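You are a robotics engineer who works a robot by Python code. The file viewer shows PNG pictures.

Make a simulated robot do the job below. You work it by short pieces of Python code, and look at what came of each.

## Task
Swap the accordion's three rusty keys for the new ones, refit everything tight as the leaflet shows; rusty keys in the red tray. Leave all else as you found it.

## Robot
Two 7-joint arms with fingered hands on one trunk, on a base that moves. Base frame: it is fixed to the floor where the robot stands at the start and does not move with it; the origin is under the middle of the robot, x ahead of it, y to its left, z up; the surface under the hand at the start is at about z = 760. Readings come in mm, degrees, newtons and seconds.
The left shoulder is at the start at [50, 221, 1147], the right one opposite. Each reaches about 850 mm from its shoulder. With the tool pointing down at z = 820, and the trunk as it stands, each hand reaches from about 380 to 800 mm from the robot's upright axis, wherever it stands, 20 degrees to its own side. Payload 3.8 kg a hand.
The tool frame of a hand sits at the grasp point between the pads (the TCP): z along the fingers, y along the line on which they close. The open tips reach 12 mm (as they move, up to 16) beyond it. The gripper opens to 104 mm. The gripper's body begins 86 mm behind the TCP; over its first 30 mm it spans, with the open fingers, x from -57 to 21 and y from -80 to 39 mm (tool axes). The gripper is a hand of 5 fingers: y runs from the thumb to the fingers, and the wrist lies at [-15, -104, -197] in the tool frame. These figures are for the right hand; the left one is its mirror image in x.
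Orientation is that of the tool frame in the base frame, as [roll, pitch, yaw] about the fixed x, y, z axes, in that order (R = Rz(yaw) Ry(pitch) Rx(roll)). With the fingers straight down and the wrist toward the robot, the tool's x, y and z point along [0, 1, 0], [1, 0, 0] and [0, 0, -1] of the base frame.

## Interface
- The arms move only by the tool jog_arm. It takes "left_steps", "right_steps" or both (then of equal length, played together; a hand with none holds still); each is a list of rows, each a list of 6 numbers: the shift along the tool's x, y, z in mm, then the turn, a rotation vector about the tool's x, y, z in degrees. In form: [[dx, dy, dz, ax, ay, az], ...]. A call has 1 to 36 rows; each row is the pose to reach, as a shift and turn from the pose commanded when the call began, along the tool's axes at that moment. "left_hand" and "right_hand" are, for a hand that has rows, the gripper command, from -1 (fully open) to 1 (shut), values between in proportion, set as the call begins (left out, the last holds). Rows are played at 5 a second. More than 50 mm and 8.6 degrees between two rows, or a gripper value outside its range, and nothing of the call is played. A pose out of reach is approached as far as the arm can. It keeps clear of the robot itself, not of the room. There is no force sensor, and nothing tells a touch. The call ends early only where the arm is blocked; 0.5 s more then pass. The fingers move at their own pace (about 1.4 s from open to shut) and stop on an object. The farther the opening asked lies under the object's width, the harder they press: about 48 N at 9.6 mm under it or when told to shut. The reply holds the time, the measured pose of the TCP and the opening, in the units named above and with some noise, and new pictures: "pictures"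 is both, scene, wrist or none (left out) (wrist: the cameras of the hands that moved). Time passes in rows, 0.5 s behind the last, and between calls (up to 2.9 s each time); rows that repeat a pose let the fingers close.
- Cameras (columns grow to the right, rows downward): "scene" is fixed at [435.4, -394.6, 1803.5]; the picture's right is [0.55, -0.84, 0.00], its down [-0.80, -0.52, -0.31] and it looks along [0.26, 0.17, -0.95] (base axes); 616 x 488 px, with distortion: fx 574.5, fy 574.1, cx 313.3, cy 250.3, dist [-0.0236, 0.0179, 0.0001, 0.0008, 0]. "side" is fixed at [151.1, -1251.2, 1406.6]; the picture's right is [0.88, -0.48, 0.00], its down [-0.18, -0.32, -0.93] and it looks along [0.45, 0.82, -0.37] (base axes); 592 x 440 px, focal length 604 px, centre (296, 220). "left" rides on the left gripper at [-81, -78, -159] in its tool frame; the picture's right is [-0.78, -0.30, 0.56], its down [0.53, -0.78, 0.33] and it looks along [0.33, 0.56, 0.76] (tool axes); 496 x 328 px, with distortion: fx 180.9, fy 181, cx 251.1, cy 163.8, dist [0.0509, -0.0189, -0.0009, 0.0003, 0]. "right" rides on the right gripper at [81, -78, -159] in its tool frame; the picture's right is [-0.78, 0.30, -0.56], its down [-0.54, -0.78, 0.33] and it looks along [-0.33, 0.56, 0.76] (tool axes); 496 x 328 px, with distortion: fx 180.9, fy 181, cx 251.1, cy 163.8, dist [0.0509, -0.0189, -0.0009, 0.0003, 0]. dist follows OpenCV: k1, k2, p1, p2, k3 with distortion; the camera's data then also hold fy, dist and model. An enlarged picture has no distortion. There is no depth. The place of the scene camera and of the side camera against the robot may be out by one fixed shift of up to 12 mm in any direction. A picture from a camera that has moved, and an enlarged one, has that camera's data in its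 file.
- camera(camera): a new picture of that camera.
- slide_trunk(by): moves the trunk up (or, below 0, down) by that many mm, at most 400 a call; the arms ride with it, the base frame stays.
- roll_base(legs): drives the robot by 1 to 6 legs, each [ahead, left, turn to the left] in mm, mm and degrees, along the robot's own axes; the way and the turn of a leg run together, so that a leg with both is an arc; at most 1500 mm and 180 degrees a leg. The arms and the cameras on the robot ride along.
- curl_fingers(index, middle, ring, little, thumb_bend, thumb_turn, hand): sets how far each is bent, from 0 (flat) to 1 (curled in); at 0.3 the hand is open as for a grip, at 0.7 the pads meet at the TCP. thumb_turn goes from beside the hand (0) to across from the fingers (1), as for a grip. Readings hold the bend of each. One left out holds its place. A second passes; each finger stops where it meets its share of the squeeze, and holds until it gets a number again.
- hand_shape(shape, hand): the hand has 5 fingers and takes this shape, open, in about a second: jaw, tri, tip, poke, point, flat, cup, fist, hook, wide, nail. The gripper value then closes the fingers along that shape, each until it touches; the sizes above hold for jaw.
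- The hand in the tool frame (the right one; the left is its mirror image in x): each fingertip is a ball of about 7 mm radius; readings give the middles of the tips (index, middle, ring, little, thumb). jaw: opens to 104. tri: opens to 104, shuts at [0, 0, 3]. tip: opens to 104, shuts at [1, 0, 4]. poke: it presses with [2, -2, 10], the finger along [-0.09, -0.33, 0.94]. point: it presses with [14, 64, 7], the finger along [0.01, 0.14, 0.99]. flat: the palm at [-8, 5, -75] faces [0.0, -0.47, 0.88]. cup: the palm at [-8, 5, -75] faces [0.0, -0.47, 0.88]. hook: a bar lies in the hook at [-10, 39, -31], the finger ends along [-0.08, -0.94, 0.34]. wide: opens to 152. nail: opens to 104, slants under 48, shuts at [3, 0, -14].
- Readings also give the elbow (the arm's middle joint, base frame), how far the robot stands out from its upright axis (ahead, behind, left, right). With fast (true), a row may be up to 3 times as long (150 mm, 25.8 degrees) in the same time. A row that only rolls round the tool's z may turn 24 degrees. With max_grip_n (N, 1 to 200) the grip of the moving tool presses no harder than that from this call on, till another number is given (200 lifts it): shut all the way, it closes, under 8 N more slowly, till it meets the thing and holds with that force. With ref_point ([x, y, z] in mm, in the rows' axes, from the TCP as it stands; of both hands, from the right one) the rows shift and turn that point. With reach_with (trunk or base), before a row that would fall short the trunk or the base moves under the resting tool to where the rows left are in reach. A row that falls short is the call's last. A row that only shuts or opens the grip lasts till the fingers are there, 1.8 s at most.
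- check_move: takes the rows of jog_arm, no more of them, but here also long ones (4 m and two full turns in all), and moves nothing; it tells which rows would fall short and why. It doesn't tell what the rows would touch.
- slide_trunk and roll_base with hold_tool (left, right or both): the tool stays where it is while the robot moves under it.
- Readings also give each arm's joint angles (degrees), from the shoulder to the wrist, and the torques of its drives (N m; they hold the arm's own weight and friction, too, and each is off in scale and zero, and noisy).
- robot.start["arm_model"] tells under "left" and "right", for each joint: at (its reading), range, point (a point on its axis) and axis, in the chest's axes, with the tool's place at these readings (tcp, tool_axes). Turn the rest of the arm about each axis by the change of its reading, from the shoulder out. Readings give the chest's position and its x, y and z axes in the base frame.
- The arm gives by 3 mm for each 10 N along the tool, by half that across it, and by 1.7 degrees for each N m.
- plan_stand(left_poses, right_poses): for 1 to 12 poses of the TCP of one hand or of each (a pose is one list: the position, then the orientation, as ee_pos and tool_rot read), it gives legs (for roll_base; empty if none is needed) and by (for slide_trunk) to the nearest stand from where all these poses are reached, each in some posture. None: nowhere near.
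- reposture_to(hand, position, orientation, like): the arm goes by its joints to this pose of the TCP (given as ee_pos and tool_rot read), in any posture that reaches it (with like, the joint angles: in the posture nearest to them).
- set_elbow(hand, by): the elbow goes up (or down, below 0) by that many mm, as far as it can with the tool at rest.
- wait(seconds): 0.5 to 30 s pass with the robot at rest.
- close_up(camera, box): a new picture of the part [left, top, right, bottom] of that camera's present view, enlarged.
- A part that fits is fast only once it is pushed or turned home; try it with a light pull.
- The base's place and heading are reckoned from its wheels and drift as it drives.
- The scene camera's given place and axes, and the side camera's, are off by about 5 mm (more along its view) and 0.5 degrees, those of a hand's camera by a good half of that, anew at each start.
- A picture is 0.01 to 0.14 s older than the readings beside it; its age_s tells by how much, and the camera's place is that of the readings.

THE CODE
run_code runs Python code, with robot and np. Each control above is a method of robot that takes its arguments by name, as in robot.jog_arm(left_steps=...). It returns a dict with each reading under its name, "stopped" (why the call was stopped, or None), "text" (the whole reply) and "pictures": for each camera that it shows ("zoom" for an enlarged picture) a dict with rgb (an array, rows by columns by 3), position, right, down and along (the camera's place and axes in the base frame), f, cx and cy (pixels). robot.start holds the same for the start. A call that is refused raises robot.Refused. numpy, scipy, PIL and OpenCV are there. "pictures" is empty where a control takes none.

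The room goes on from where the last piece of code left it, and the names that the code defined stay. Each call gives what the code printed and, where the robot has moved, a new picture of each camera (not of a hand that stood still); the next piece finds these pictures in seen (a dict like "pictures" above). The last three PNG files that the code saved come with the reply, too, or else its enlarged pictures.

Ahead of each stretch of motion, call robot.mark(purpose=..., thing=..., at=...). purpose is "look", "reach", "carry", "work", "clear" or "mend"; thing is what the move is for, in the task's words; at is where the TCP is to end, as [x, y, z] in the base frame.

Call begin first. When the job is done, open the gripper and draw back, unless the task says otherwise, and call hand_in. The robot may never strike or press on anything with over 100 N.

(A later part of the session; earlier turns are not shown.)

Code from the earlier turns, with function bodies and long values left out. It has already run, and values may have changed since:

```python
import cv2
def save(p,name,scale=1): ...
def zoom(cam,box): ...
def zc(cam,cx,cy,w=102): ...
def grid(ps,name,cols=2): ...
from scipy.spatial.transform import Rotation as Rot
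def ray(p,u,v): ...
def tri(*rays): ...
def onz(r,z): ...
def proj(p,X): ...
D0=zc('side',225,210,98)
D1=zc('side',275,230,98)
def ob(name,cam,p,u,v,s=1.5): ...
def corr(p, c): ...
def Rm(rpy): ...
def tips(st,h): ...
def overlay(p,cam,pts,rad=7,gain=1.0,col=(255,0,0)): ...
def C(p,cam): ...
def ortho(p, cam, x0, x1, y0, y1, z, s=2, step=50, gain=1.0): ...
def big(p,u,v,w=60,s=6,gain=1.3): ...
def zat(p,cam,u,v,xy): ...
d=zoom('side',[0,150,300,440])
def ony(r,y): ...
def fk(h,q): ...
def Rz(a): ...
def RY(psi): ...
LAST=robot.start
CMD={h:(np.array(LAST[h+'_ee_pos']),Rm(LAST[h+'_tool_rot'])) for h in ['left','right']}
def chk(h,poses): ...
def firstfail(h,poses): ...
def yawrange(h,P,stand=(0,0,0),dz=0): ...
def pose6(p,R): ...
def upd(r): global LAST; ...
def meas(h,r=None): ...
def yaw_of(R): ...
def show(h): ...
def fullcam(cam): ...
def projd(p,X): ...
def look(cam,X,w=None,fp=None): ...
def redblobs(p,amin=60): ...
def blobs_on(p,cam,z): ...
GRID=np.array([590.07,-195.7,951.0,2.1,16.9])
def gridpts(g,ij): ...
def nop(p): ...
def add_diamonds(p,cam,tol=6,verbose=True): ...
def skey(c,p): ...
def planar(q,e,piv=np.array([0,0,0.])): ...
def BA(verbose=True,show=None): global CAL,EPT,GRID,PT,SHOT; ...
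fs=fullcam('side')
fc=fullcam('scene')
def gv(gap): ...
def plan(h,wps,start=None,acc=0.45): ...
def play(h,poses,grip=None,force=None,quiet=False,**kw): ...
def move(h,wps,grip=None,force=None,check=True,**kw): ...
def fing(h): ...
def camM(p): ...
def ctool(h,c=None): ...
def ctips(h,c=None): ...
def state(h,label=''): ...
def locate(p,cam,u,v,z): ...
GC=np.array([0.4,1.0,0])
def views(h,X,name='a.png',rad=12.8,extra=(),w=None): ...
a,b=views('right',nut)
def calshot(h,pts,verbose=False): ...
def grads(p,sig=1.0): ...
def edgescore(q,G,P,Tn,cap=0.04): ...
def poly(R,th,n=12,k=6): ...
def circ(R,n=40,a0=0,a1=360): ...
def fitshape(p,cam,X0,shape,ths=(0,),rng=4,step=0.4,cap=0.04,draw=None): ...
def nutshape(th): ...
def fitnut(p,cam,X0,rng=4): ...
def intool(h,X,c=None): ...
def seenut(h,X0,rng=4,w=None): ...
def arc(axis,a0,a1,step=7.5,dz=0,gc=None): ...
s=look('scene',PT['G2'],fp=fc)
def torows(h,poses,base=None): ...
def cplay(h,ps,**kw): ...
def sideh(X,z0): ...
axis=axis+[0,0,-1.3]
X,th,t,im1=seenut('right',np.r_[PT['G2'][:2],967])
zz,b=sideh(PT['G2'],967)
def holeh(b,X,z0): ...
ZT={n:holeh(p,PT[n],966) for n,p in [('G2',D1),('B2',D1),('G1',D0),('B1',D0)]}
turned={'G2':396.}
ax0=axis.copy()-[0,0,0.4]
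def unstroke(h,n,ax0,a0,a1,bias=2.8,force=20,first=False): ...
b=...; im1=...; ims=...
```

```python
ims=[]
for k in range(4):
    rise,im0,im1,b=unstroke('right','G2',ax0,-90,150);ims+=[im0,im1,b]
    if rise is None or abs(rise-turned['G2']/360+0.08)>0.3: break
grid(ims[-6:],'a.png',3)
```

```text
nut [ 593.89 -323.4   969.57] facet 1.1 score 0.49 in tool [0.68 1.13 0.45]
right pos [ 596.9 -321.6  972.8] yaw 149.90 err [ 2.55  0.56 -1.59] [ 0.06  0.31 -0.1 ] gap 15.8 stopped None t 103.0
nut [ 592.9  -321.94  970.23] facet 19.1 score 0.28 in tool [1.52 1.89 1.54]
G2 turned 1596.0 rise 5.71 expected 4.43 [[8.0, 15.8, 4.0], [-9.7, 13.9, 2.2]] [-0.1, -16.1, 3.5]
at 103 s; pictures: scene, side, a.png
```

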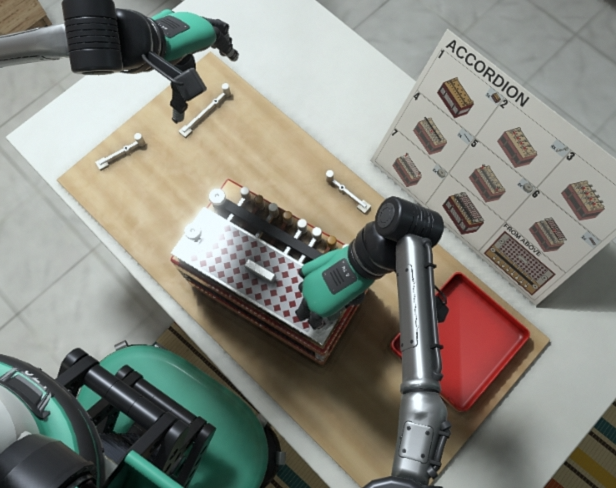

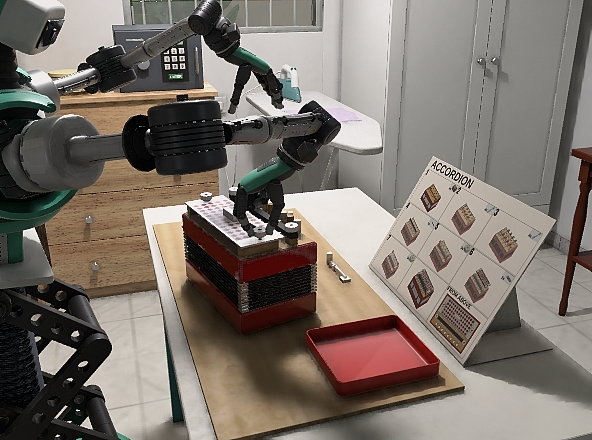

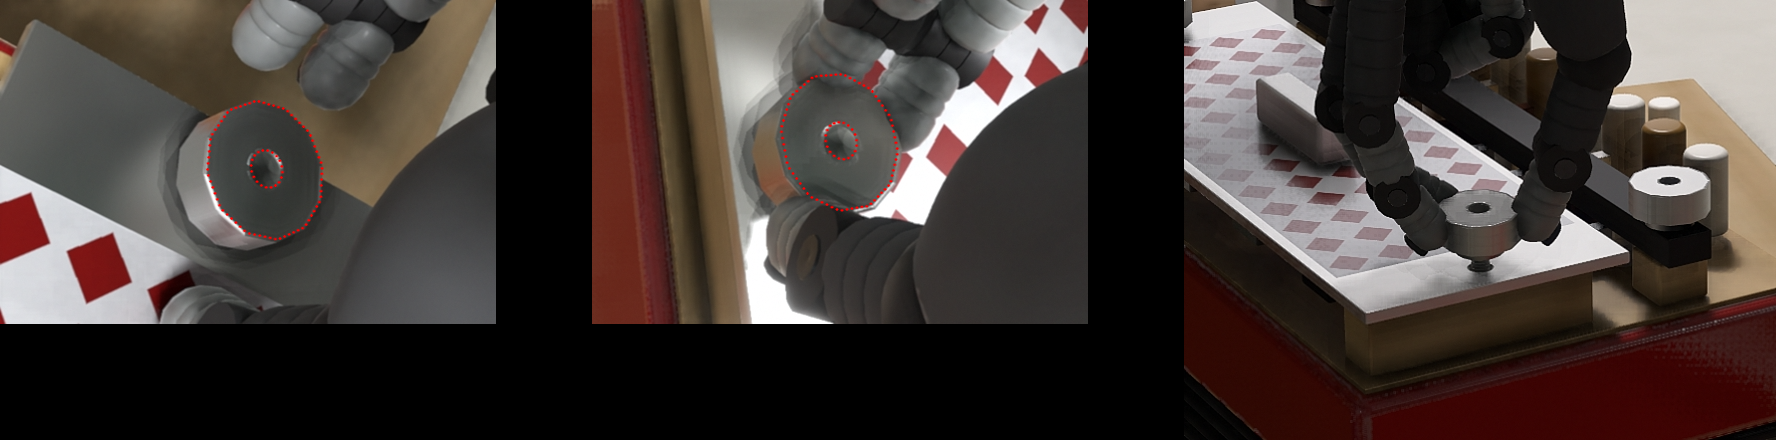

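```python
PARK={'G2':np.array([442,-465.]),'B2':np.array([432,-540.])}
p,R=CMD['right'];OFFR=np.array([3.0,-0.5,-2.4])
tg=np.r_[PARK['G2'],788]-OFFR
robot.mark(purpose='carry',thing='right grille nut',at=list(tg-[0,0,7]))
move('right',[(p+[0,0,14],R,5),(p+[0,0,35],R,15),([520,-420,1005],RY(80),40,13),([tg[0],tg[1],900],RY(30),42,13),(tg+[0,0,25],RY(30),40),(tg,RY(30),14)])
state('right');fing('right')
pc,Rc=ctool('right')
X,th,t,im0=seenut('right',pc+[0,0,-0.4])
b=look('side',X,fp=fs);print('side height',holeh(b,X,X[2]))
s=look('scene',PT['G2'],fp=fc);d=look('side',PT['G2'],fp=fs)
grid([im0,overlay(b,'side',[X,[X[0],X[1],767]],rad=1,gain=1.7),s,d],'a.png',2)
```

```text
Traceback (most recent call last):
  File "code37", line 6, in <module>
    move('right',[(p+[0,0,14],R,5),(p+[0,0,35],R,15),([520,-420,1005],RY(80),40,13),([tg[0],tg[1],900],RY(30),42,13),(tg+[0,0,25],RY(30),40),(tg,RY(30),14)])
    ~~~~^^^^^^^^^^^^^^^^^^^^^^^^^^^^^^^^^^^^^^^^^^^^^^^^^^^^^^^^^^^^^^^^^^^^^^^^^^^^^^^^^^^^^^^^^^^^^^^^^^^^^^^^^^^^^^^^^^^^^^^^^^^^^^^^^^^^^^^^^^^^^^^^^^^^^
  File "code22", line 39, in move
    return play(h,ps,grip,force,**kw)
  File "code22", line 28, in play
    r=upd(robot.jog_arm(**a,**kw))
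          ~~~~~~~~~~~~~^^^^^^^^^^
Refused: row 6 steps farther than a row can; nothing moved
at 103 s; pictures: scene, side
```

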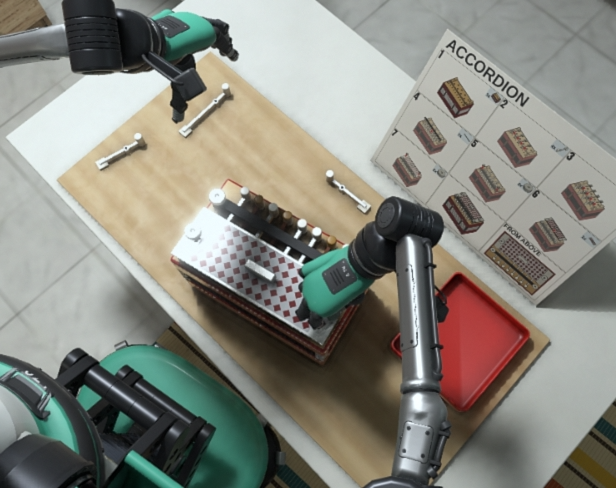

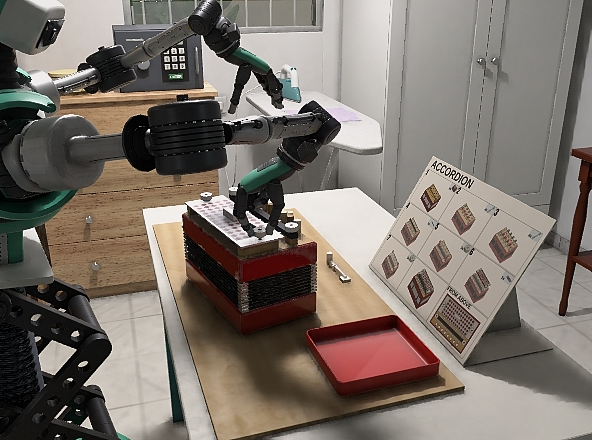

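```python
move('right',[(p+[0,0,14],R,5),(p+[0,0,35],R,15),([520,-420,1005],RY(95),40,8.3),([tg[0],tg[1],900],RY(55),42,8.3),(tg+[0,0,25],RY(40),40,8.3),(tg,RY(40),14)])
state('right');fing('right')
pc,Rc=ctool('right')
X,th,t,im0=seenut('right',pc+[0,0,-0.4])
b=look('side',X,fp=fs);print('side height',holeh(b,X,X[2]))
s=look('scene',PT['G2'],fp=fc);d=look('side',PT['G2'],fp=fs)
grid([im0,overlay(b,'side',[X,[X[0],X[1],767]],rad=1,gain=1.7),s,d],'a.png',2)
```

```text
right pos [ 439.9 -466.8  789.8] yaw 40.00 err [ 0.9 -2.3 -0.6] [-0.27  0.17 -0.  ] gap 15.8 stopped None t 107.7
 cam-TCP [ 440.42 -467.03  790.55] yaw 39.94 | cam-cmd [ 1.42 -2.53  0.15] [-0.21 -0.07 -0.06] | read-cmd [ 0.9 -2.3 -0.6] gap 15.8
right tri tips [[8.0, 15.8, 4.0], [-9.7, 13.9, 2.2], [-24.8, -4.7, -65.8], [-37.1, -6.5, -70.9], [-0.1, -16.1, 3.5]] bend [0.63, 0.65, 1.0, 1.0, 0.64, 1.0] elbow [72.0, -533.4, 1099.3] q [108.2, 128.9, -126.6, 126.5, 96.9, -45.1, -53.1] tau [-1.18, -1.76, 5.69, 2.7, 0.39, 0.47, -0.01]
nut [ 440.02 -465.44  790.15] facet 6.0 score 0.36 in tool [1.47 0.71 0.39]
side height None
at 108 s; pictures: scene, right, side, a.png
```

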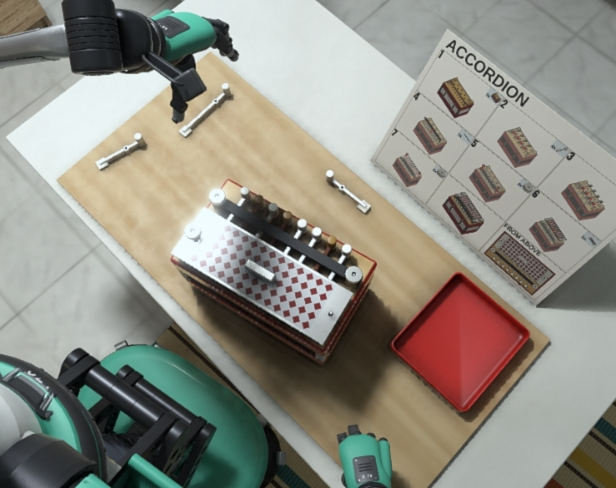

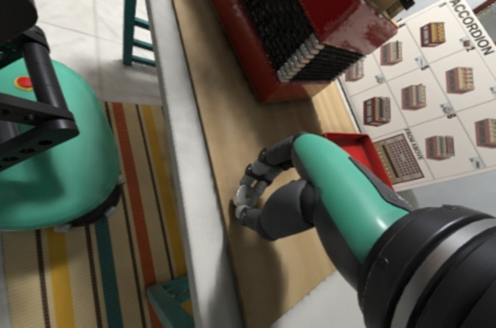

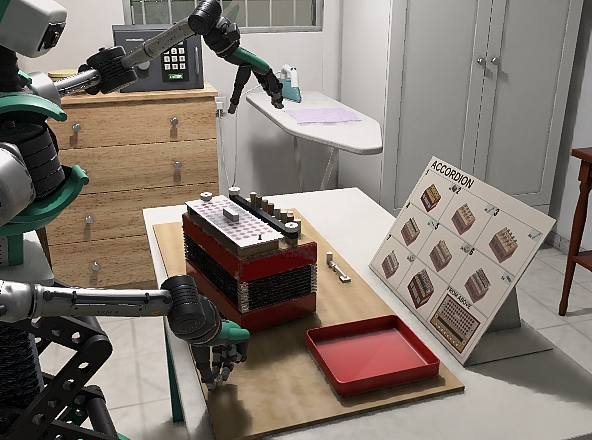

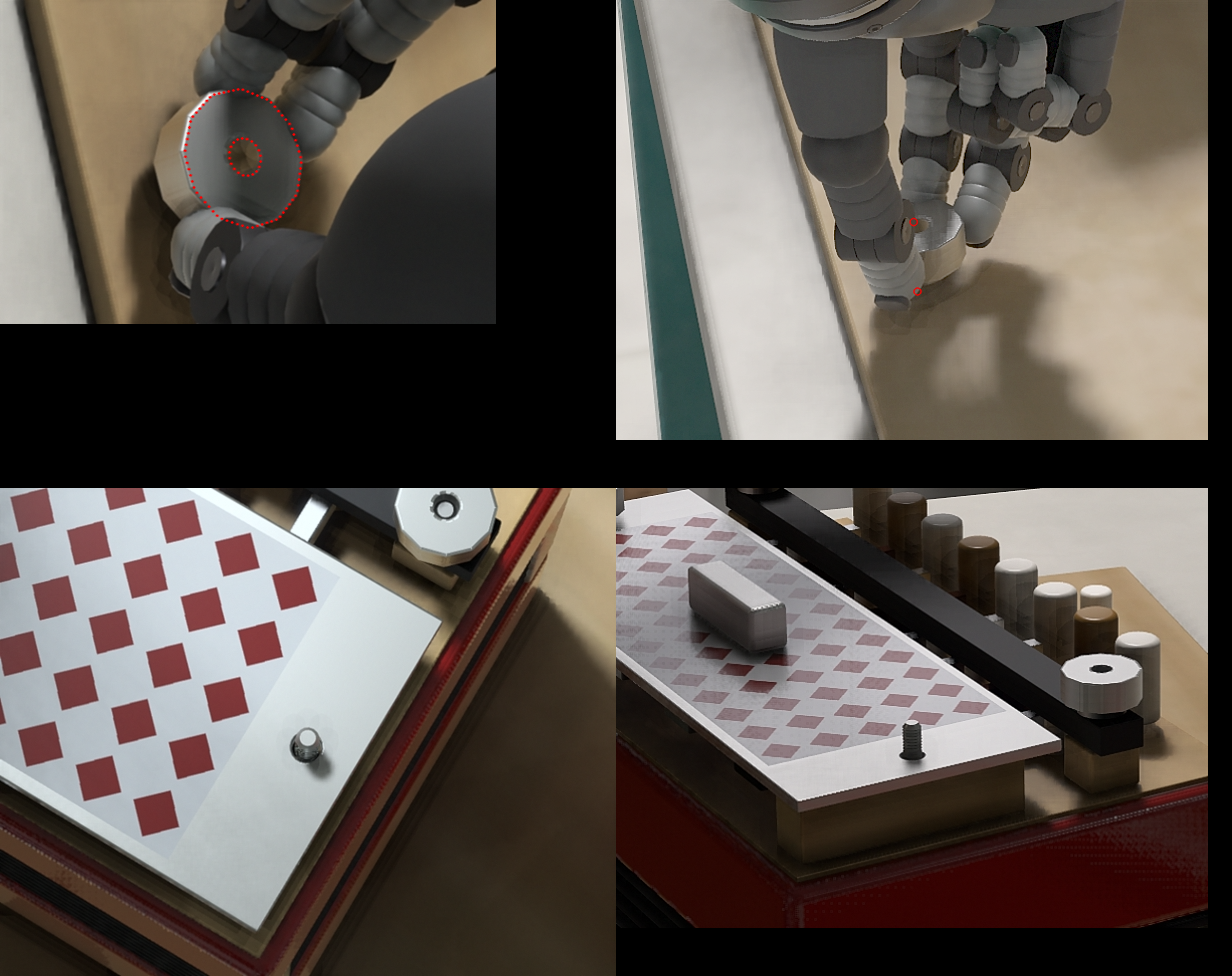

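```python
p,R=CMD['right']
move('right',[(p+[0,0,-9.8],R,4)],check=False);state('right')
robot.mark(purpose='clear',thing='right grille nut',at=[470,-470,1020])
play('right',[CMD['right']],grip=gv(42),quiet=True)
pc,Rc=ctool('right');X,th,t,im0=seenut('right',np.r_[pc[:2],781])
PARKCMD={'G2':(CMD['right'][0].copy(),CMD['right'][1].copy())}
p,R=CMD['right']
move('right',[(p+[0,0,30],R,15),([455,-470,920],RY(30)),([500,-450,1020],RY(20))]);fing('right')
s=look('scene',X,fp=fc);Xs,th,sc,im1=fitnut(s,'scene',np.r_[X[:2],781]);print(Xs,sc)
b=look('side',X,fp=fs);print('side height',holeh(b,Xs,781))
grid([im0,im1,overlay(b,'side',[Xs,[Xs[0],Xs[1],767]],rad=1,gain=1.4)],'a.png',3)
```

```text
right pos [ 441.5 -465.7  781.4] yaw 40.00 err [ 2.5 -1.2  0.8] [-0.21  0.09 -0.  ] gap 16.0 stopped None t 109.0
 cam-TCP [ 442.91 -466.29  780.35] yaw 40.12 | cam-cmd [ 3.91 -1.79 -0.25] [-0.29 -0.16  0.12] | read-cmd [ 2.5 -1.2  0.8] gap 16.0
nut [ 441.37 -463.3   781.  ] facet 6.3 score 0.45 in tool [ 1.51  1.27 -1.17]
right pos [ 501.7 -449.7 1020.4] yaw 20.30 err [1.7 0.3 0.4] [-0.19 -0.07  0.3 ] gap 42.8 stopped None t 112.9
right tri tips [[9.0, 27.6, 4.3], [-8.4, 28.8, 3.8], [-25.2, -6.8, -55.5], [-36.0, -8.1, -61.9], [-0.1, -29.1, 2.5]] bend [0.54, 0.54, 0.95, 0.96, 0.53, 1.0] elbow [111.3, -558.8, 1129.6] q [108.2, 120.5, -83.4, 136.1, 100.1, -68.0, -4.2] tau [0.5, -1.85, 6.21, -1.39, 0.08, 0.67, -0.03]
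[ 443.23 -464.92  781.  ] 0.6518589332460142
side height None
at 113 s; pictures: scene, right, side, a.png
```

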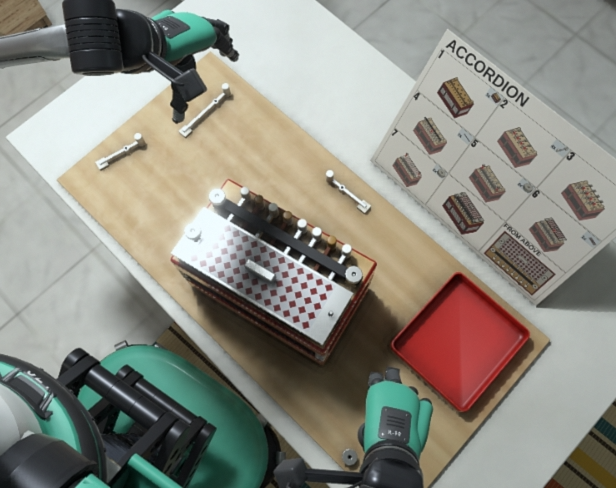

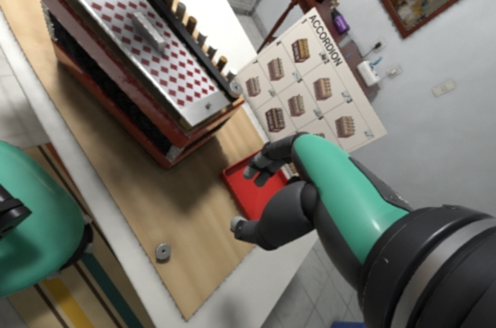

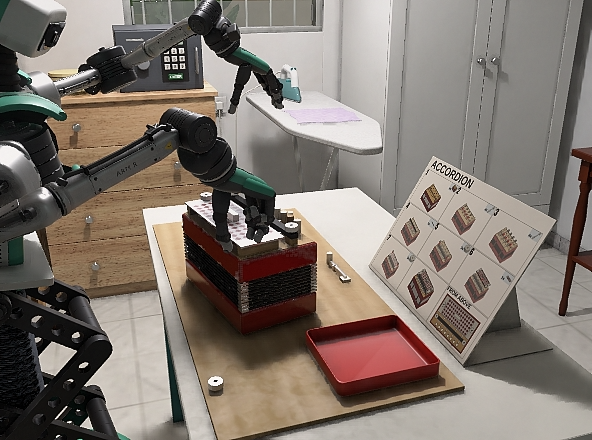

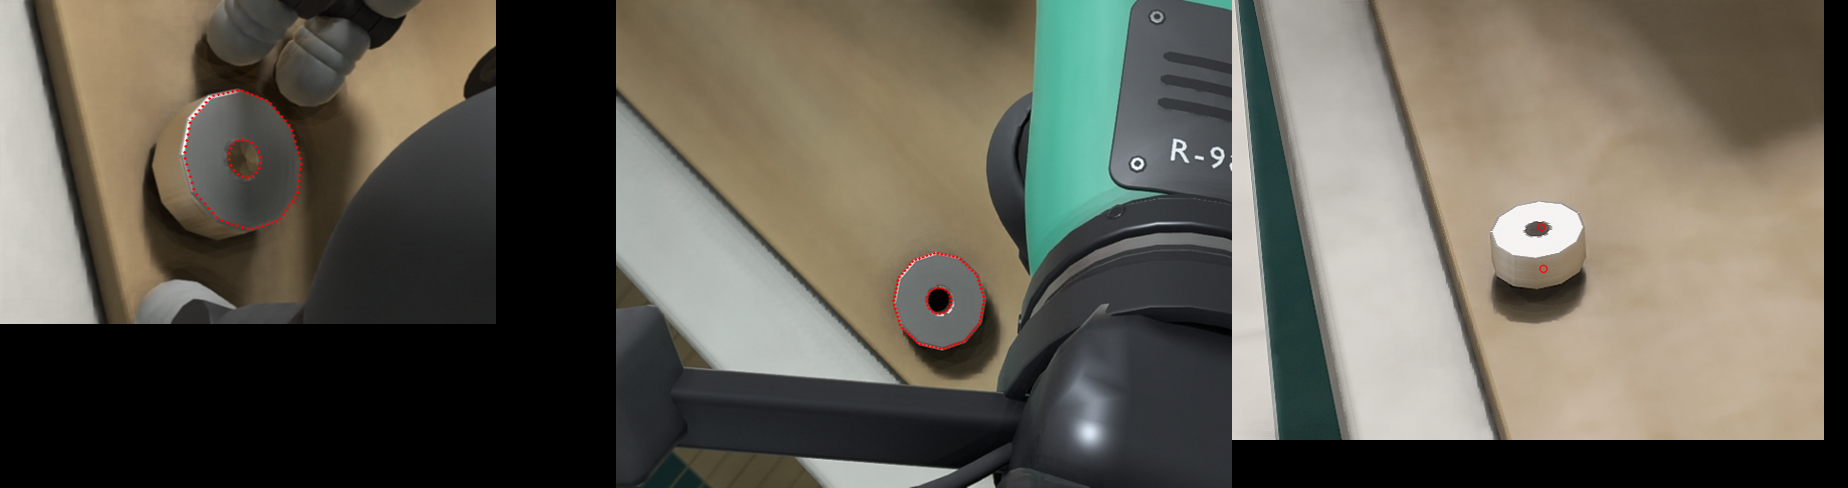

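```python
PT['pG2']=Xs.copy()
CMD['left']=meas('left')
G1=PT['G1'].copy()
robot.mark(purpose='reach',thing='left grille nut',at=[588,-72,966])
upd(robot.hand_shape(shape='tri',hand='left'))
move('left',[([G1[0]+10,G1[1],1040],RY(-40)),([G1[0],G1[1],992],RY(-45),22)],grip=gv(42));fing('left');state('left')
calshot('left',[[600,-105,952],[575,-125,952],[610,-150,952]],True)
X,th,t,im0=seenut('left',np.r_[G1[:2],965.5],rng=5)
b=look('side',G1,fp=fs);c=fullcam('left');T_=ctips('left',c)[[0,1,4]]
a2=look('left',T_.mean(0),fp=c,w=110)
grid([im0,overlay(a2,'left',T_,gain=1.4),overlay(b,'side',T_,gain=1.6)],'a.png',3)
```

```text
left pos [591.1 -74.6 990. ] yaw -45.00 err [ 3.01 -2.08 -2.  ] [-0.07 -0.21 -0.  ] gap 41.0 stopped None t 116.6
left tri tips [[-10.0, 27.7, 4.3], [9.2, 28.0, 3.6], [25.6, -7.2, -54.9], [37.0, -8.5, -62.6], [0.3, -29.4, 3.8]] bend [0.54, 0.54, 0.95, 0.96, 0.54, 1.0] elbow [467.4, 324.8, 1106.9] q [87.0, 42.2, -72.7, 125.4, -113.0, 73.0, -142.0] tau [11.64, -0.42, 7.55, -0.38, -0.27, -0.59, -0.1]
 cam-TCP [589.81 -71.4  988.83] yaw -44.69 | cam-cmd [ 1.72  1.12 -3.17] [-0.16 -0.14  0.31] | read-cmd [ 3.01 -2.08 -2.  ] gap 41.0
left 13 [-0.77  1.18] [0.08 0.14]
left 17 [-0.73  1.1 ] [0.07 0.14]
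left 15 [-0.63  0.85] [0.05 0.13]
nut [587.34 -71.09 965.5 ] facet 2.6 score 0.52 in tool [-1.51 -2.07 23.33]
at 117 s; pictures: scene, left, side, a.png
```

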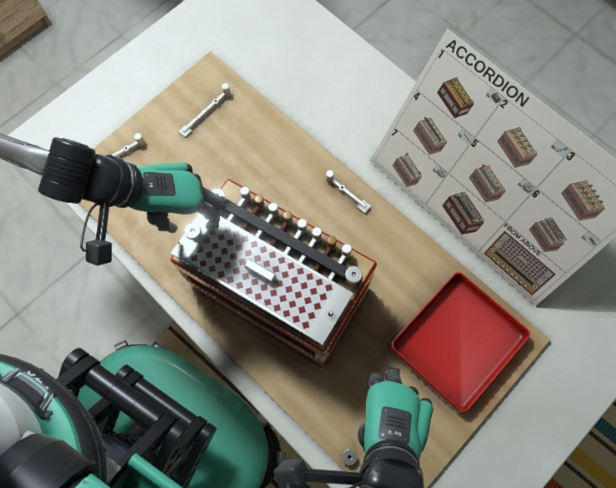

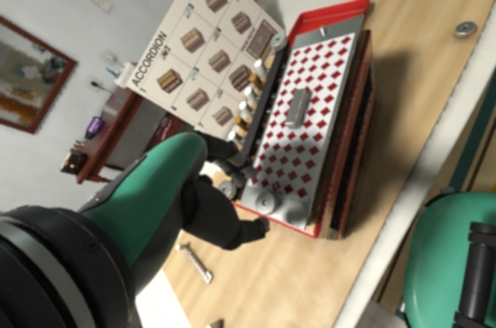

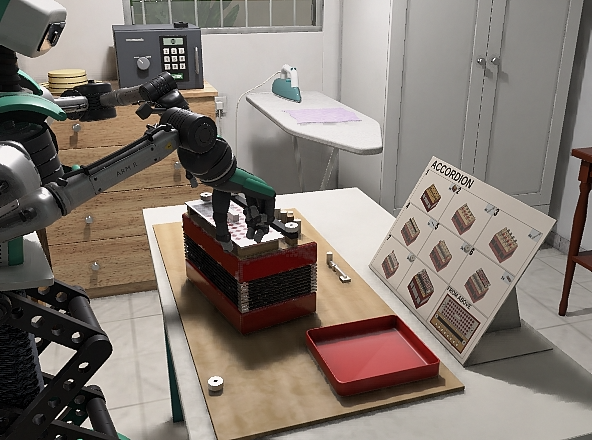

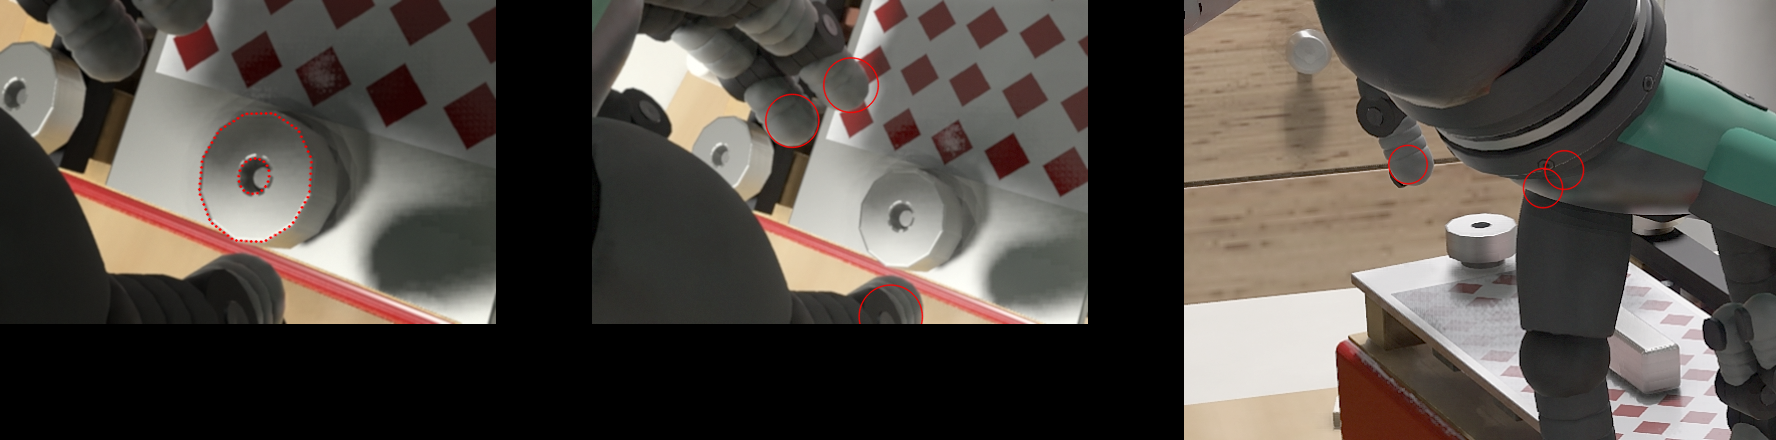

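```python
GCS={'right':np.array([0.7,0.7,0]),'left':np.array([-0.6,0.6,0])}
GC=GCS['left']
p,R=CMD['left'];p=p+R@(t-GC-[0,0,0.2])
axL=p+R@GC
move('left',[(axL-RY(-50)@GC+[0,0,10],RY(-50),10),(axL-RY(-50)@GC,RY(-50),6)]);state('left')
X,th,t,im0=seenut('left',np.r_[G1[:2],965.5])
d=t-GC;d[2]-=0.2;print('residual',d)
if np.linalg.norm(d[:2])>0.7 or abs(d[2])>1.2:
    axL=axL+CMD['left'][1]@d*[1,1,0.7];play('left',[(axL-RY(-50)@GC,RY(-50))],quiet=True)
robot.mark(purpose='work',thing='left grille nut',at=list(axL))
play('left',[CMD['left']],grip=1.0,force=20,quiet=True);fing('left')
cplay('left',arc(axL,-50,70,step=7.6,dz=0.35));fing('left');state('left')
X,th,t,im1=seenut('left',np.r_[G1[:2],965.8])
b=look('side',G1,fp=fs);print(holeh(b,G1,966),ZT['G1'])
grid([im0,im1,b],'a.png',3)
```

```text
left pos [588.2 -72.8 966.2] yaw -49.80 err [ 2.56 -1.52 -2.67] [0.29 0.12 0.2 ] gap 41.0 stopped None t 117.9
 cam-TCP [587.27 -70.09 963.64] yaw -49.60 | cam-cmd [ 1.63  1.19 -5.24] [0.15 0.11 0.4 ] | read-cmd [ 2.56 -1.52 -2.67] gap 41.0
nut [586.15 -71.68 965.5 ] facet 3.2 score 0.35 in tool [-1.88  0.48 -1.87]
residual [-1.28 -0.12 -2.07]
left tri tips [[-8.6, 15.6, 3.8], [9.0, 14.0, 4.0], [24.9, -7.0, -55.7], [37.0, -8.5, -62.6], [-0.3, -17.6, 2.6]] bend [0.64, 0.65, 0.96, 0.97, 0.61, 1.0] elbow [460.8, 325.6, 1098.0] q [84.4, 43.3, -74.1, 125.2, -112.9, 69.3, -147.9] tau [11.35, 0.33, 7.45, 0.36, -0.08, -0.59, -0.11]
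left pos [586.2 -72.6 968.1] yaw 70.10 err [ 2.46  0.62 -2.57] [ 0.06 -0.13  0.1 ] gap 16.2 stopped None t 123.8
left tri tips [[-8.6, 15.6, 3.8], [9.1, 13.6, 3.0], [26.3, -4.7, -64.9], [37.1, -5.3, -69.6], [-0.1, -16.5, 3.3]] bend [0.64, 0.65, 1.0, 1.0, 0.62, 1.0] elbow [519.7, 154.9, 1227.9] q [115.1, 6.7, -103.1, 99.4, -87.6, 111.4, -22.0] tau [13.31, 1.44, 7.91, -2.83, -0.33, 0.44, 0.02]
 cam-TCP [587.48 -73.13 965.65] yaw 70.21 | cam-cmd [ 3.74  0.09 -5.02] [ 0.05 -0.36  0.21] | read-cmd [ 2.46  0.62 -2.57] gap 16.2
nut [588.93 -73.51 965.8 ] facet 2.3 score 0.40 in tool [-1.49  0.13 -0.14]
None 965.2559183768353
at 124 s; pictures: scene, left, side, a.png
```

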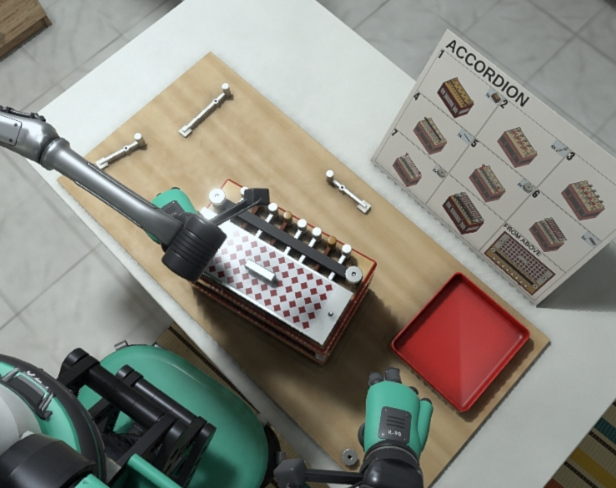

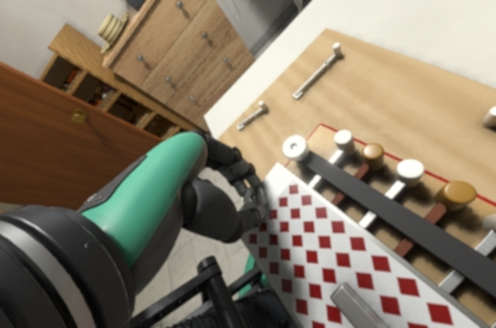

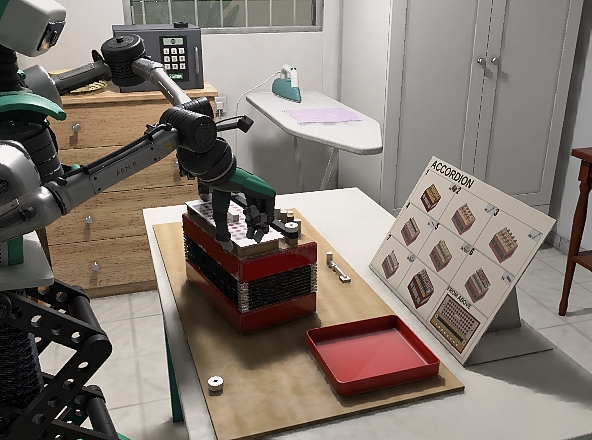

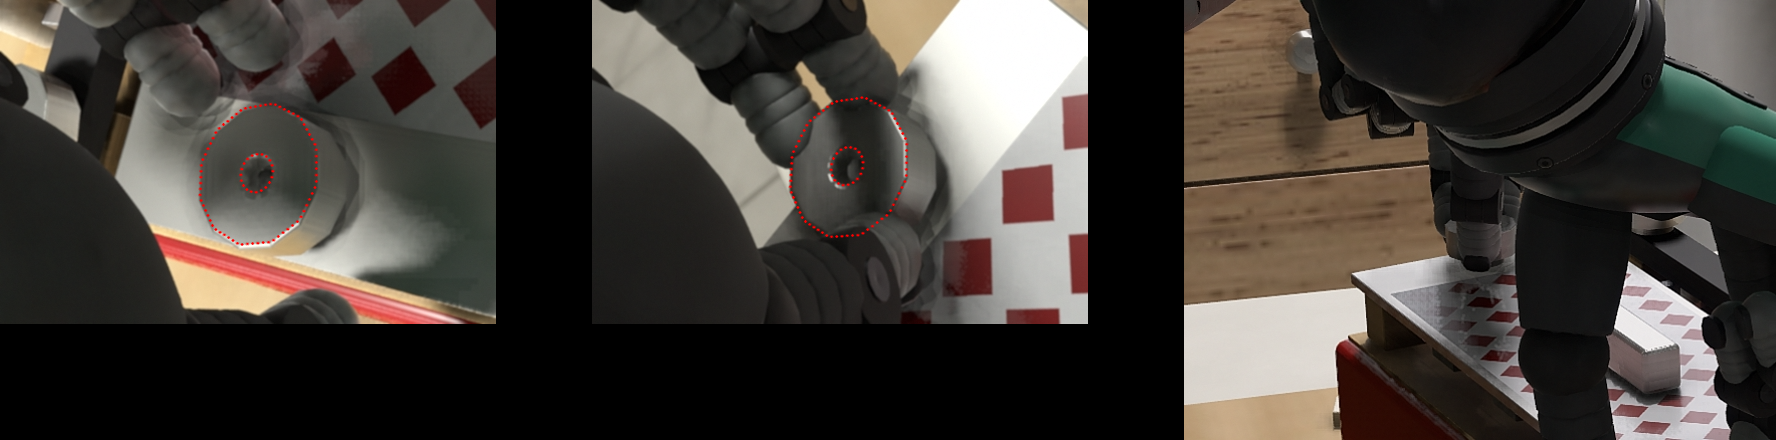

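```python
cplay('left',arc(axL+[0,0,.35],70,168,step=7.6,dz=0.3));fing('left');state('left')
turned['G1']=218.
X,th,t,im1=seenut('left',np.r_[G1[:2],966.1])
b=look('side',G1,fp=fs);print(holeh(b,G1,966),ZT['G1'])
grid([im1,b],'a.png',2)
```

```text
left pos [587.  -74.4 968. ] yaw 168.20 err [ 2.03 -0.83 -2.97] [0.12 0.08 0.2 ] gap 15.9 stopped None t 127.3
left tri tips [[-8.6, 15.6, 3.8], [10.0, 11.0, 3.1], [26.3, -4.7, -64.9], [37.1, -5.3, -69.6], [-0.1, -16.5, 3.3]] bend [0.64, 0.66, 1.0, 1.0, 0.62, 1.0] elbow [514.1, 154.1, 1220.5] q [114.4, 6.7, -111.9, 72.8, -39.9, 102.3, 48.3] tau [15.94, 2.02, 6.0, -2.73, 0.46, 1.03, 0.08]
 cam-TCP [588.06 -73.48 967.25] yaw 168.36 | cam-cmd [ 3.09  0.09 -3.72] [0.38 0.07 0.36] | read-cmd [ 2.03 -0.83 -2.97] gap 15.9
nut [587.57 -72.89 966.1 ] facet 12.1 score 0.45 in tool [-0.48  0.59  1.16]
965.8197041652628 965.2559183768353
at 127 s; pictures: scene, left, side, a.png
```

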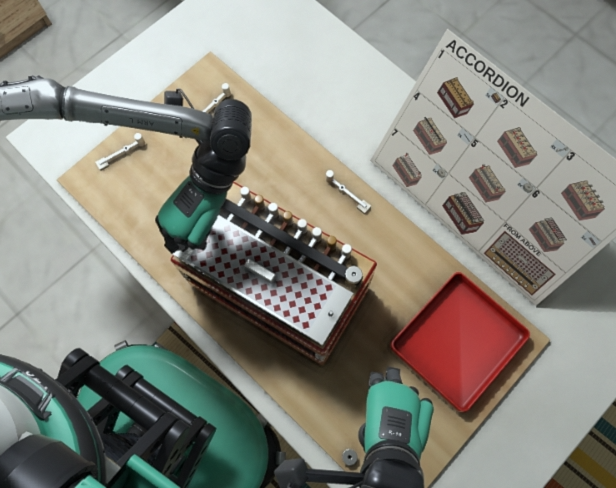

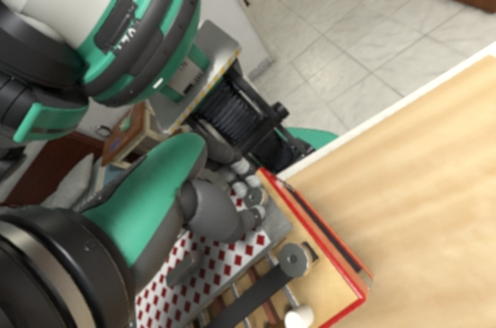

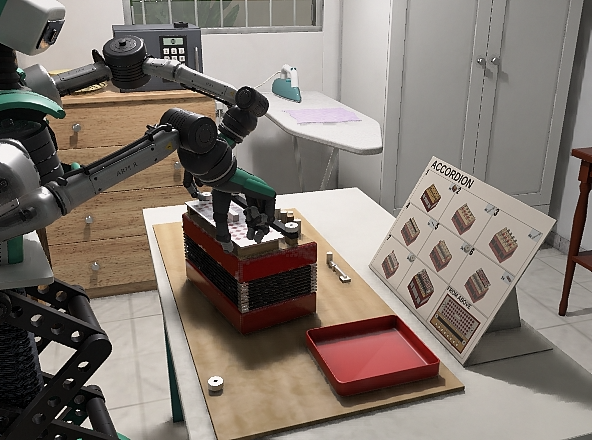

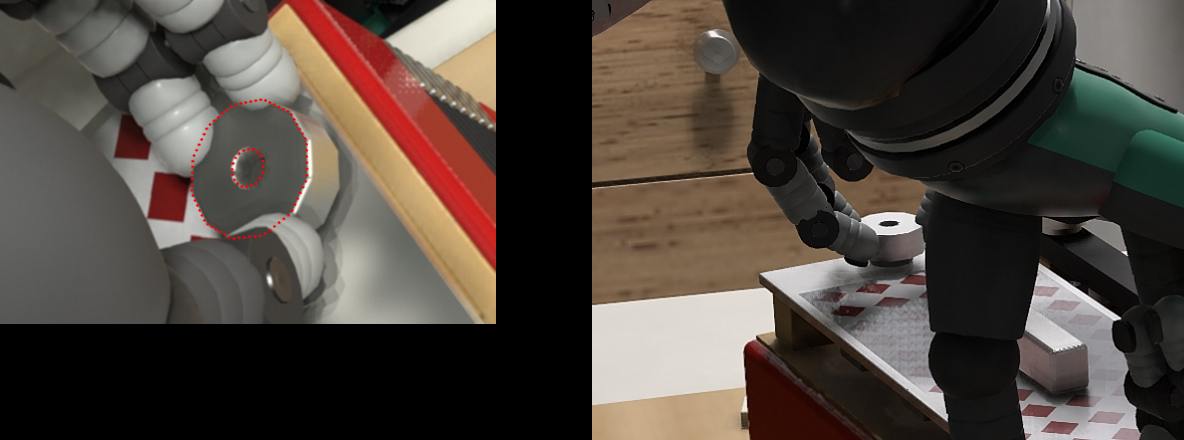

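```python
YAW={'left':168.,'right':20.}
def stroke(h,n,ax0,a0,a1,bias=0.,force=20,first=False,ztop=965.7):
    """one regrip and turn; a1>a0 loosens, a1<a0 tightens"""
    global GC
    GC=GCS[h];rise=turned[n]/360;ax=ax0+[0,0,rise];z=CMD[h][0][2]
    if not first:
        play(h,[CMD[h]],grip=gv(42),quiet=True)
        cplay(h,arc(np.r_[ax[:2],z],YAW[h],a0,step=15,dz=ax[2]-z),quiet=True);YAW[h]=a0
    X,th,t,im0=seenut(h,np.r_[PT[n][:2],ztop+rise])
    z0=holeh(look('side',PT[n],fp=fs),PT[n],966+rise)
    if z0 is not None: print('   before: rise %.2f expected %.2f'%(z0-ZT[n],rise))
    if np.linalg.norm((t-GC)[:2])>3: raise RuntimeError('off centre')
    play(h,[CMD[h]],grip=1.0,force=force,quiet=True)
    ps=arc(ax,a0,a1,step=7.6,dz=(a1-a0)/360)
    if bias:
        for k,w in zip([-4,-3,-2,-1],[.3,.6,.9,1]): ps[k]=(ps[k][0]+[0,0,bias*w],ps[k][1])
    cplay(h,ps,quiet=True);turned[n]+=a1-a0;YAW[h]=a1
    b=look('side',PT[n],fp=fs);zz=holeh(b,PT[n],966+turned[n]/360)
    X,th,t,im1=seenut(h,np.r_[PT[n][:2],ztop+turned[n]/360])
    print(n,'turned',turned[n],'rise',None if zz is None else round(zz-ZT[n],2),'expected',round(turned[n]/360,2),'gap',LAST[h+'_finger_gap'],'elbow',LAST[h+'_elbow'],'q',LAST[h+'_joint angles'])
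    return (None if zz is None else zz-ZT[n]),im0,im1,b
axL0=axL-[0,0,0.3]
ims=[]
for k in range(4):
    rise,im0,im1,b=stroke('left','G1',axL0,-52,210);ims+=[im0,im1,b]
rise,im0,im1,b=stroke('left','G1',axL0,-52,170,bias=3.2);ims+=[im0,im1,b]
grid(ims[-6:],'a.png',3)
```

```text
nut [585.75 -72.16 966.31] facet 12.6 score 0.36 in tool [0.03 0.87 0.62]
   before: rise 0.57 expected 0.61
nut [588.41 -72.24 967.03] facet 7.4 score 0.34 in tool [-0.7  -0.24 -0.26]
G1 turned 480.0 rise None expected 1.33 gap 15.3 elbow [506.1, 217.2, 1238.3] q [118.0, 18.8, -116.0, 83.4, -29.8, 79.7, 78.4]
nut [585.31 -71.64 967.03] facet 5.4 score 0.36 in tool [ 0.06 -0.41 -0.26]
   before: rise 1.25 expected 1.33
nut [588.14 -71.51 967.76] facet 22.4 score 0.36 in tool [ 1.6  -0.41  0.26]
G1 turned 742.0 rise 2.03 expected 2.06 gap 14.2 elbow [502.8, 216.8, 1240.3] q [119.9, 18.7, -117.3, 84.1, -28.2, 79.4, 77.9]
nut [585.67 -71.88 967.76] facet 21.0 score 0.34 in tool [-0.49  0.75 -0.66]
   before: rise 2.00 expected 2.06
nut [587.96 -71.92 968.49] facet 10.2 score 0.33 in tool [-0.17  0.74 -0.24]
G1 turned 1004.0 rise None expected 2.79 gap 15.1 elbow [506.1, 216.1, 1237.6] q [119.2, 18.7, -116.8, 83.9, -29.0, 79.4, 78.1]
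nut [585.77 -71.36 968.49] facet 8.6 score 0.38 in tool [-0.35 -0.36 -0.37]
   before: rise 2.73 expected 2.79
nut [587.77 -72.2  969.22] facet 1.8 score 0.35 in tool [0.38 0.75 0.35]
G1 turned 1266.0 rise None expected 3.52 gap 15.8 elbow [503.2, 219.4, 1238.9] q [119.9, 19.0, -116.9, 84.2, -28.3, 79.2, 78.2]
nut [586.75 -72.09 969.22] facet 0.2 score 0.34 in tool [-0.15  0.93  0.71]
   before: rise 3.45 expected 3.52
nut [586.93 -72.77 969.83] facet 13.6 score 0.42 in tool [1.03 2.66 3.41]
G1 turned 1488.0 rise 7.87 expected 4.13 gap 15.4 elbow [513.7, 155.4, 1228.9] q [116.9, 6.8, -113.6, 73.2, -37.0, 101.3, 49.0]
at 202 s; pictures: scene, left, side, a.png
```

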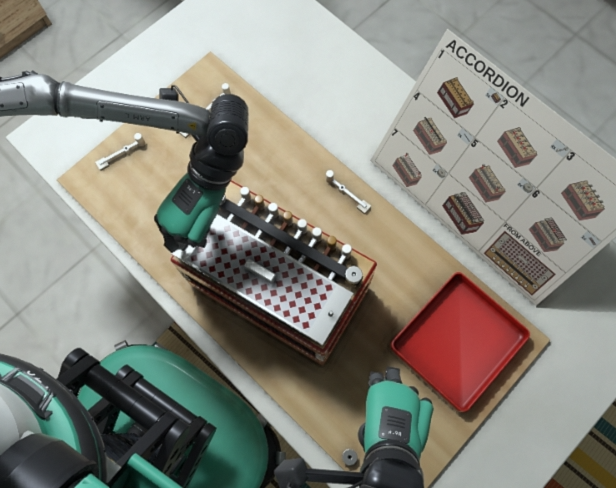

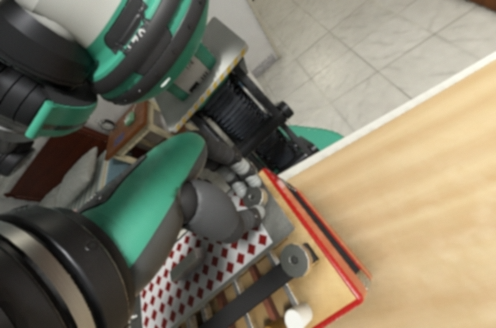

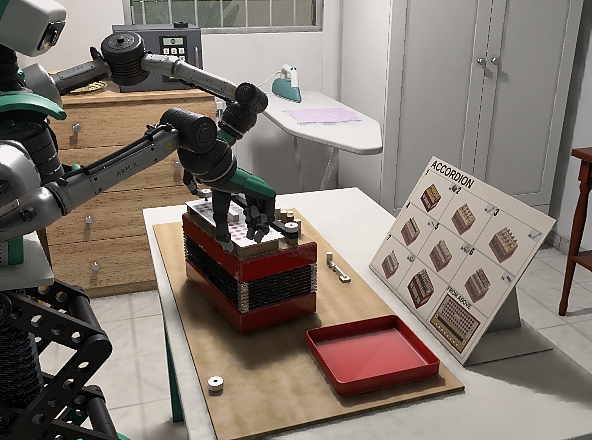

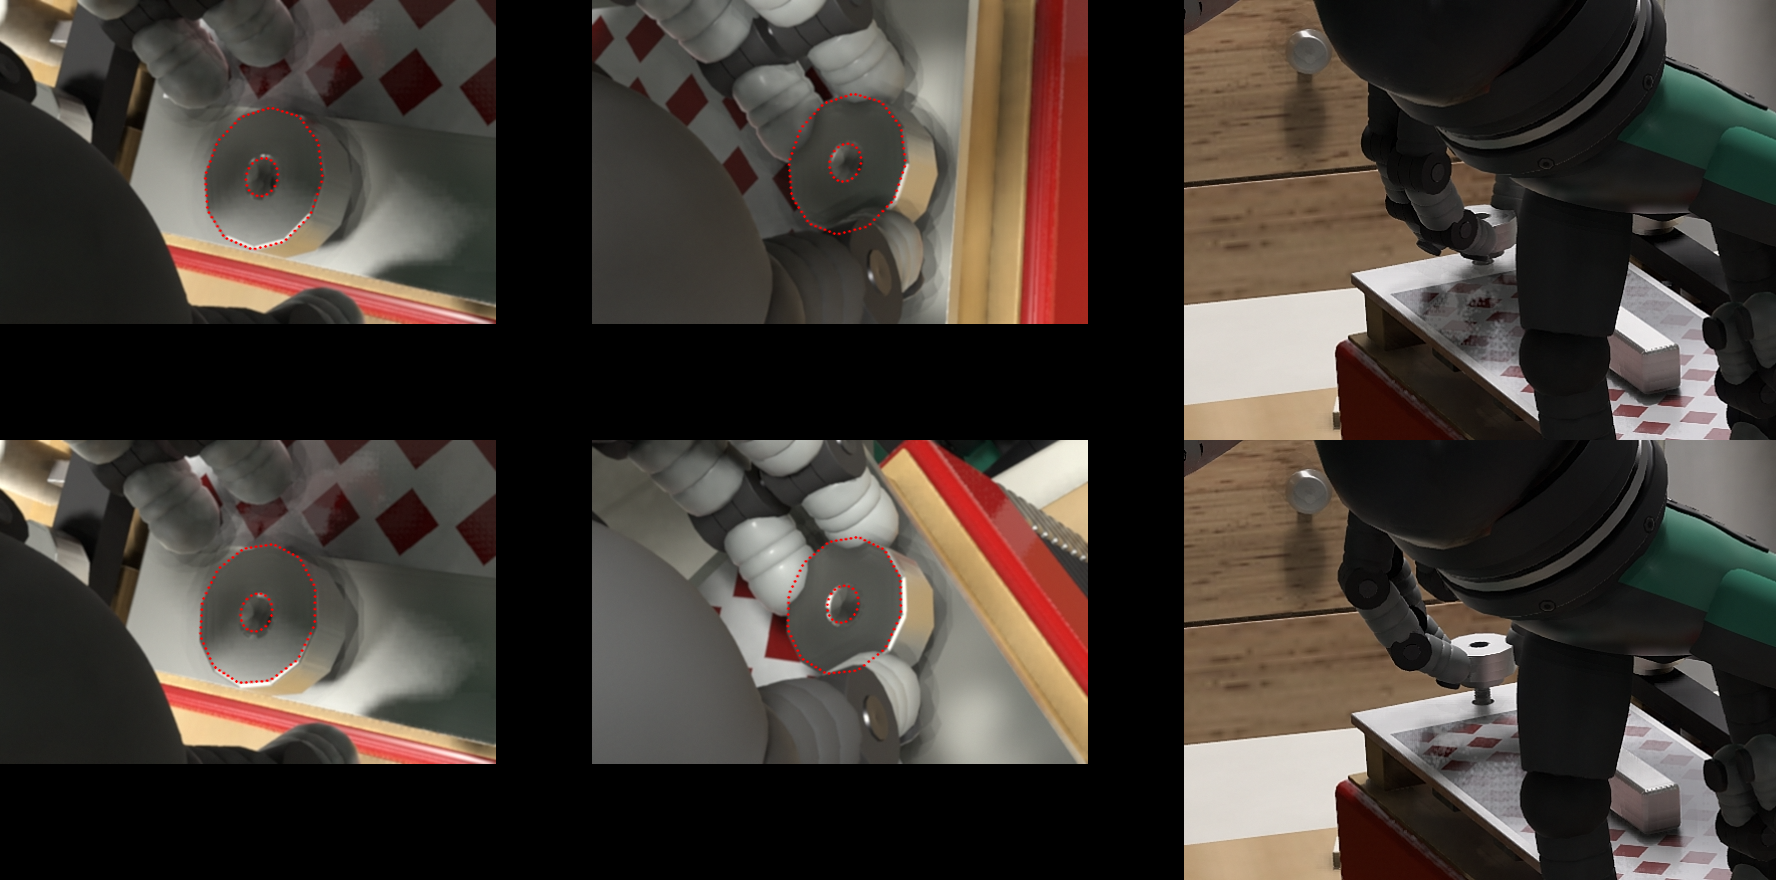

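```python
def play2(pl,pr,gl=None,gr=None,force=None,delay_l=0,delay_r=0):
    pl=[CMD['left']]*delay_l+list(pl);pr=[CMD['right']]*delay_r+list(pr);n=max(len(pl),len(pr))
    pl+=[pl[-1]]*(n-len(pl));pr+=[pr[-1]]*(n-len(pr))
    for i in range(0,n,36):
        a=dict(left_steps=torows('left',pl[i:i+36]),right_steps=torows('right',pr[i:i+36]))
        c=robot.check_move(**a)
        if 'fall short' in c['text']: raise RuntimeError(c['text'])
        if i==0:
            if gl is not None: a['left_hand']=gl
            if gr is not None: a['right_hand']=gr
            if force is not None: a['max_grip_n']=force
        r=upd(robot.jog_arm(**a))
        if r['stopped']:
            print(r['text']);CMD['left']=meas('left');CMD['right']=meas('right');raise RuntimeError('stopped')
        CMD['left']=pl[i:i+36][-1];CMD['right']=pr[i:i+36][-1]
    show('left');show('right')
PARK['G1']=np.array([665,75.]);PARK['B1']=np.array([660,148.])
p,R=CMD['left'];OFFL=np.array([2.8,0,-3.7])
tg=np.r_[PARK['G1'],788]-OFFL
robot.mark(purpose='carry',thing='left grille nut',at=list(tg-[0,0,7]))
pl=plan('left',[(p+[0,0,12],R,5),(p+[0,0,32],R,15),([630,45,1005],R),([tg[0],tg[1],920],R),(tg+[0,0,25],R,40),(tg,R,14)])
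HC=np.array([GRID[0],GRID[1],969.]);AY=GRID[3]
pr=plan('right',[([570,-260,1025],RY(AY+4),35),([HC[0]-2,HC[1],1000],RY(AY),22)])
play2(pl,pr,gr=gv(32),delay_r=len(pl)-len(pr)-1);fing('left');fing('right')
state('left');pc,Rc=ctool('left');X,th,t,im0=seenut('left',pc+[0,0,-0.2])
s=look('scene',X,fp=fc);b=look('side',X,fp=fs)
state('right');c=fullcam('right');a=look('right',HC,fp=c,w=110)
grid([im0,overlay(s,'scene',[X],rad=12),overlay(b,'side',[X],rad=12),a],'a.png',2)
```

```text
Traceback (most recent call last):
  File "code44", line 25, in <module>
    play2(pl,pr,gr=gv(32),delay_r=len(pl)-len(pr)-1);fing('left');fing('right')
    ~~~~~^^^^^^^^^^^^^^^^^^^^^^^^^^^^^^^^^^^^^^^^^^^
  File "code44", line 8, in play2
    if 'fall short' in c['text']: raise RuntimeError(c['text'])
                                  ^^^^^^^^^^^^^^^^^^^^^^^^^^^^^
RuntimeError: right hand would fall short: row 6, 7, 8, 9, 10, 11, 12 (row 6: joint 4 at its end (1 is at the shoulder); short by 10.0 mm and 1.0 degrees; another posture of the arm reaches the last pose; with reach_with the robot looks for a place from which the rows are in reach)
left fingertips at the last pose, as now bent (base frame): [[651.0, 86.0, 785.0], [650.0, 67.0, 786.0], [664.0, 49.0, 855.0], [664.0, 37.0, 859.0], [681.0, 71.0, 786.0]]
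right fingertips at the last pose, as now bent (base frame): [[621.0, -189.0, 994.0], [622.0, -207.0, 994.0], [587.0, -224.0, 1055.0], [587.0, -235.0, 1061.0], [564.0, -200.0, 996.0]]
at 202 s; pictures: scene, side
```

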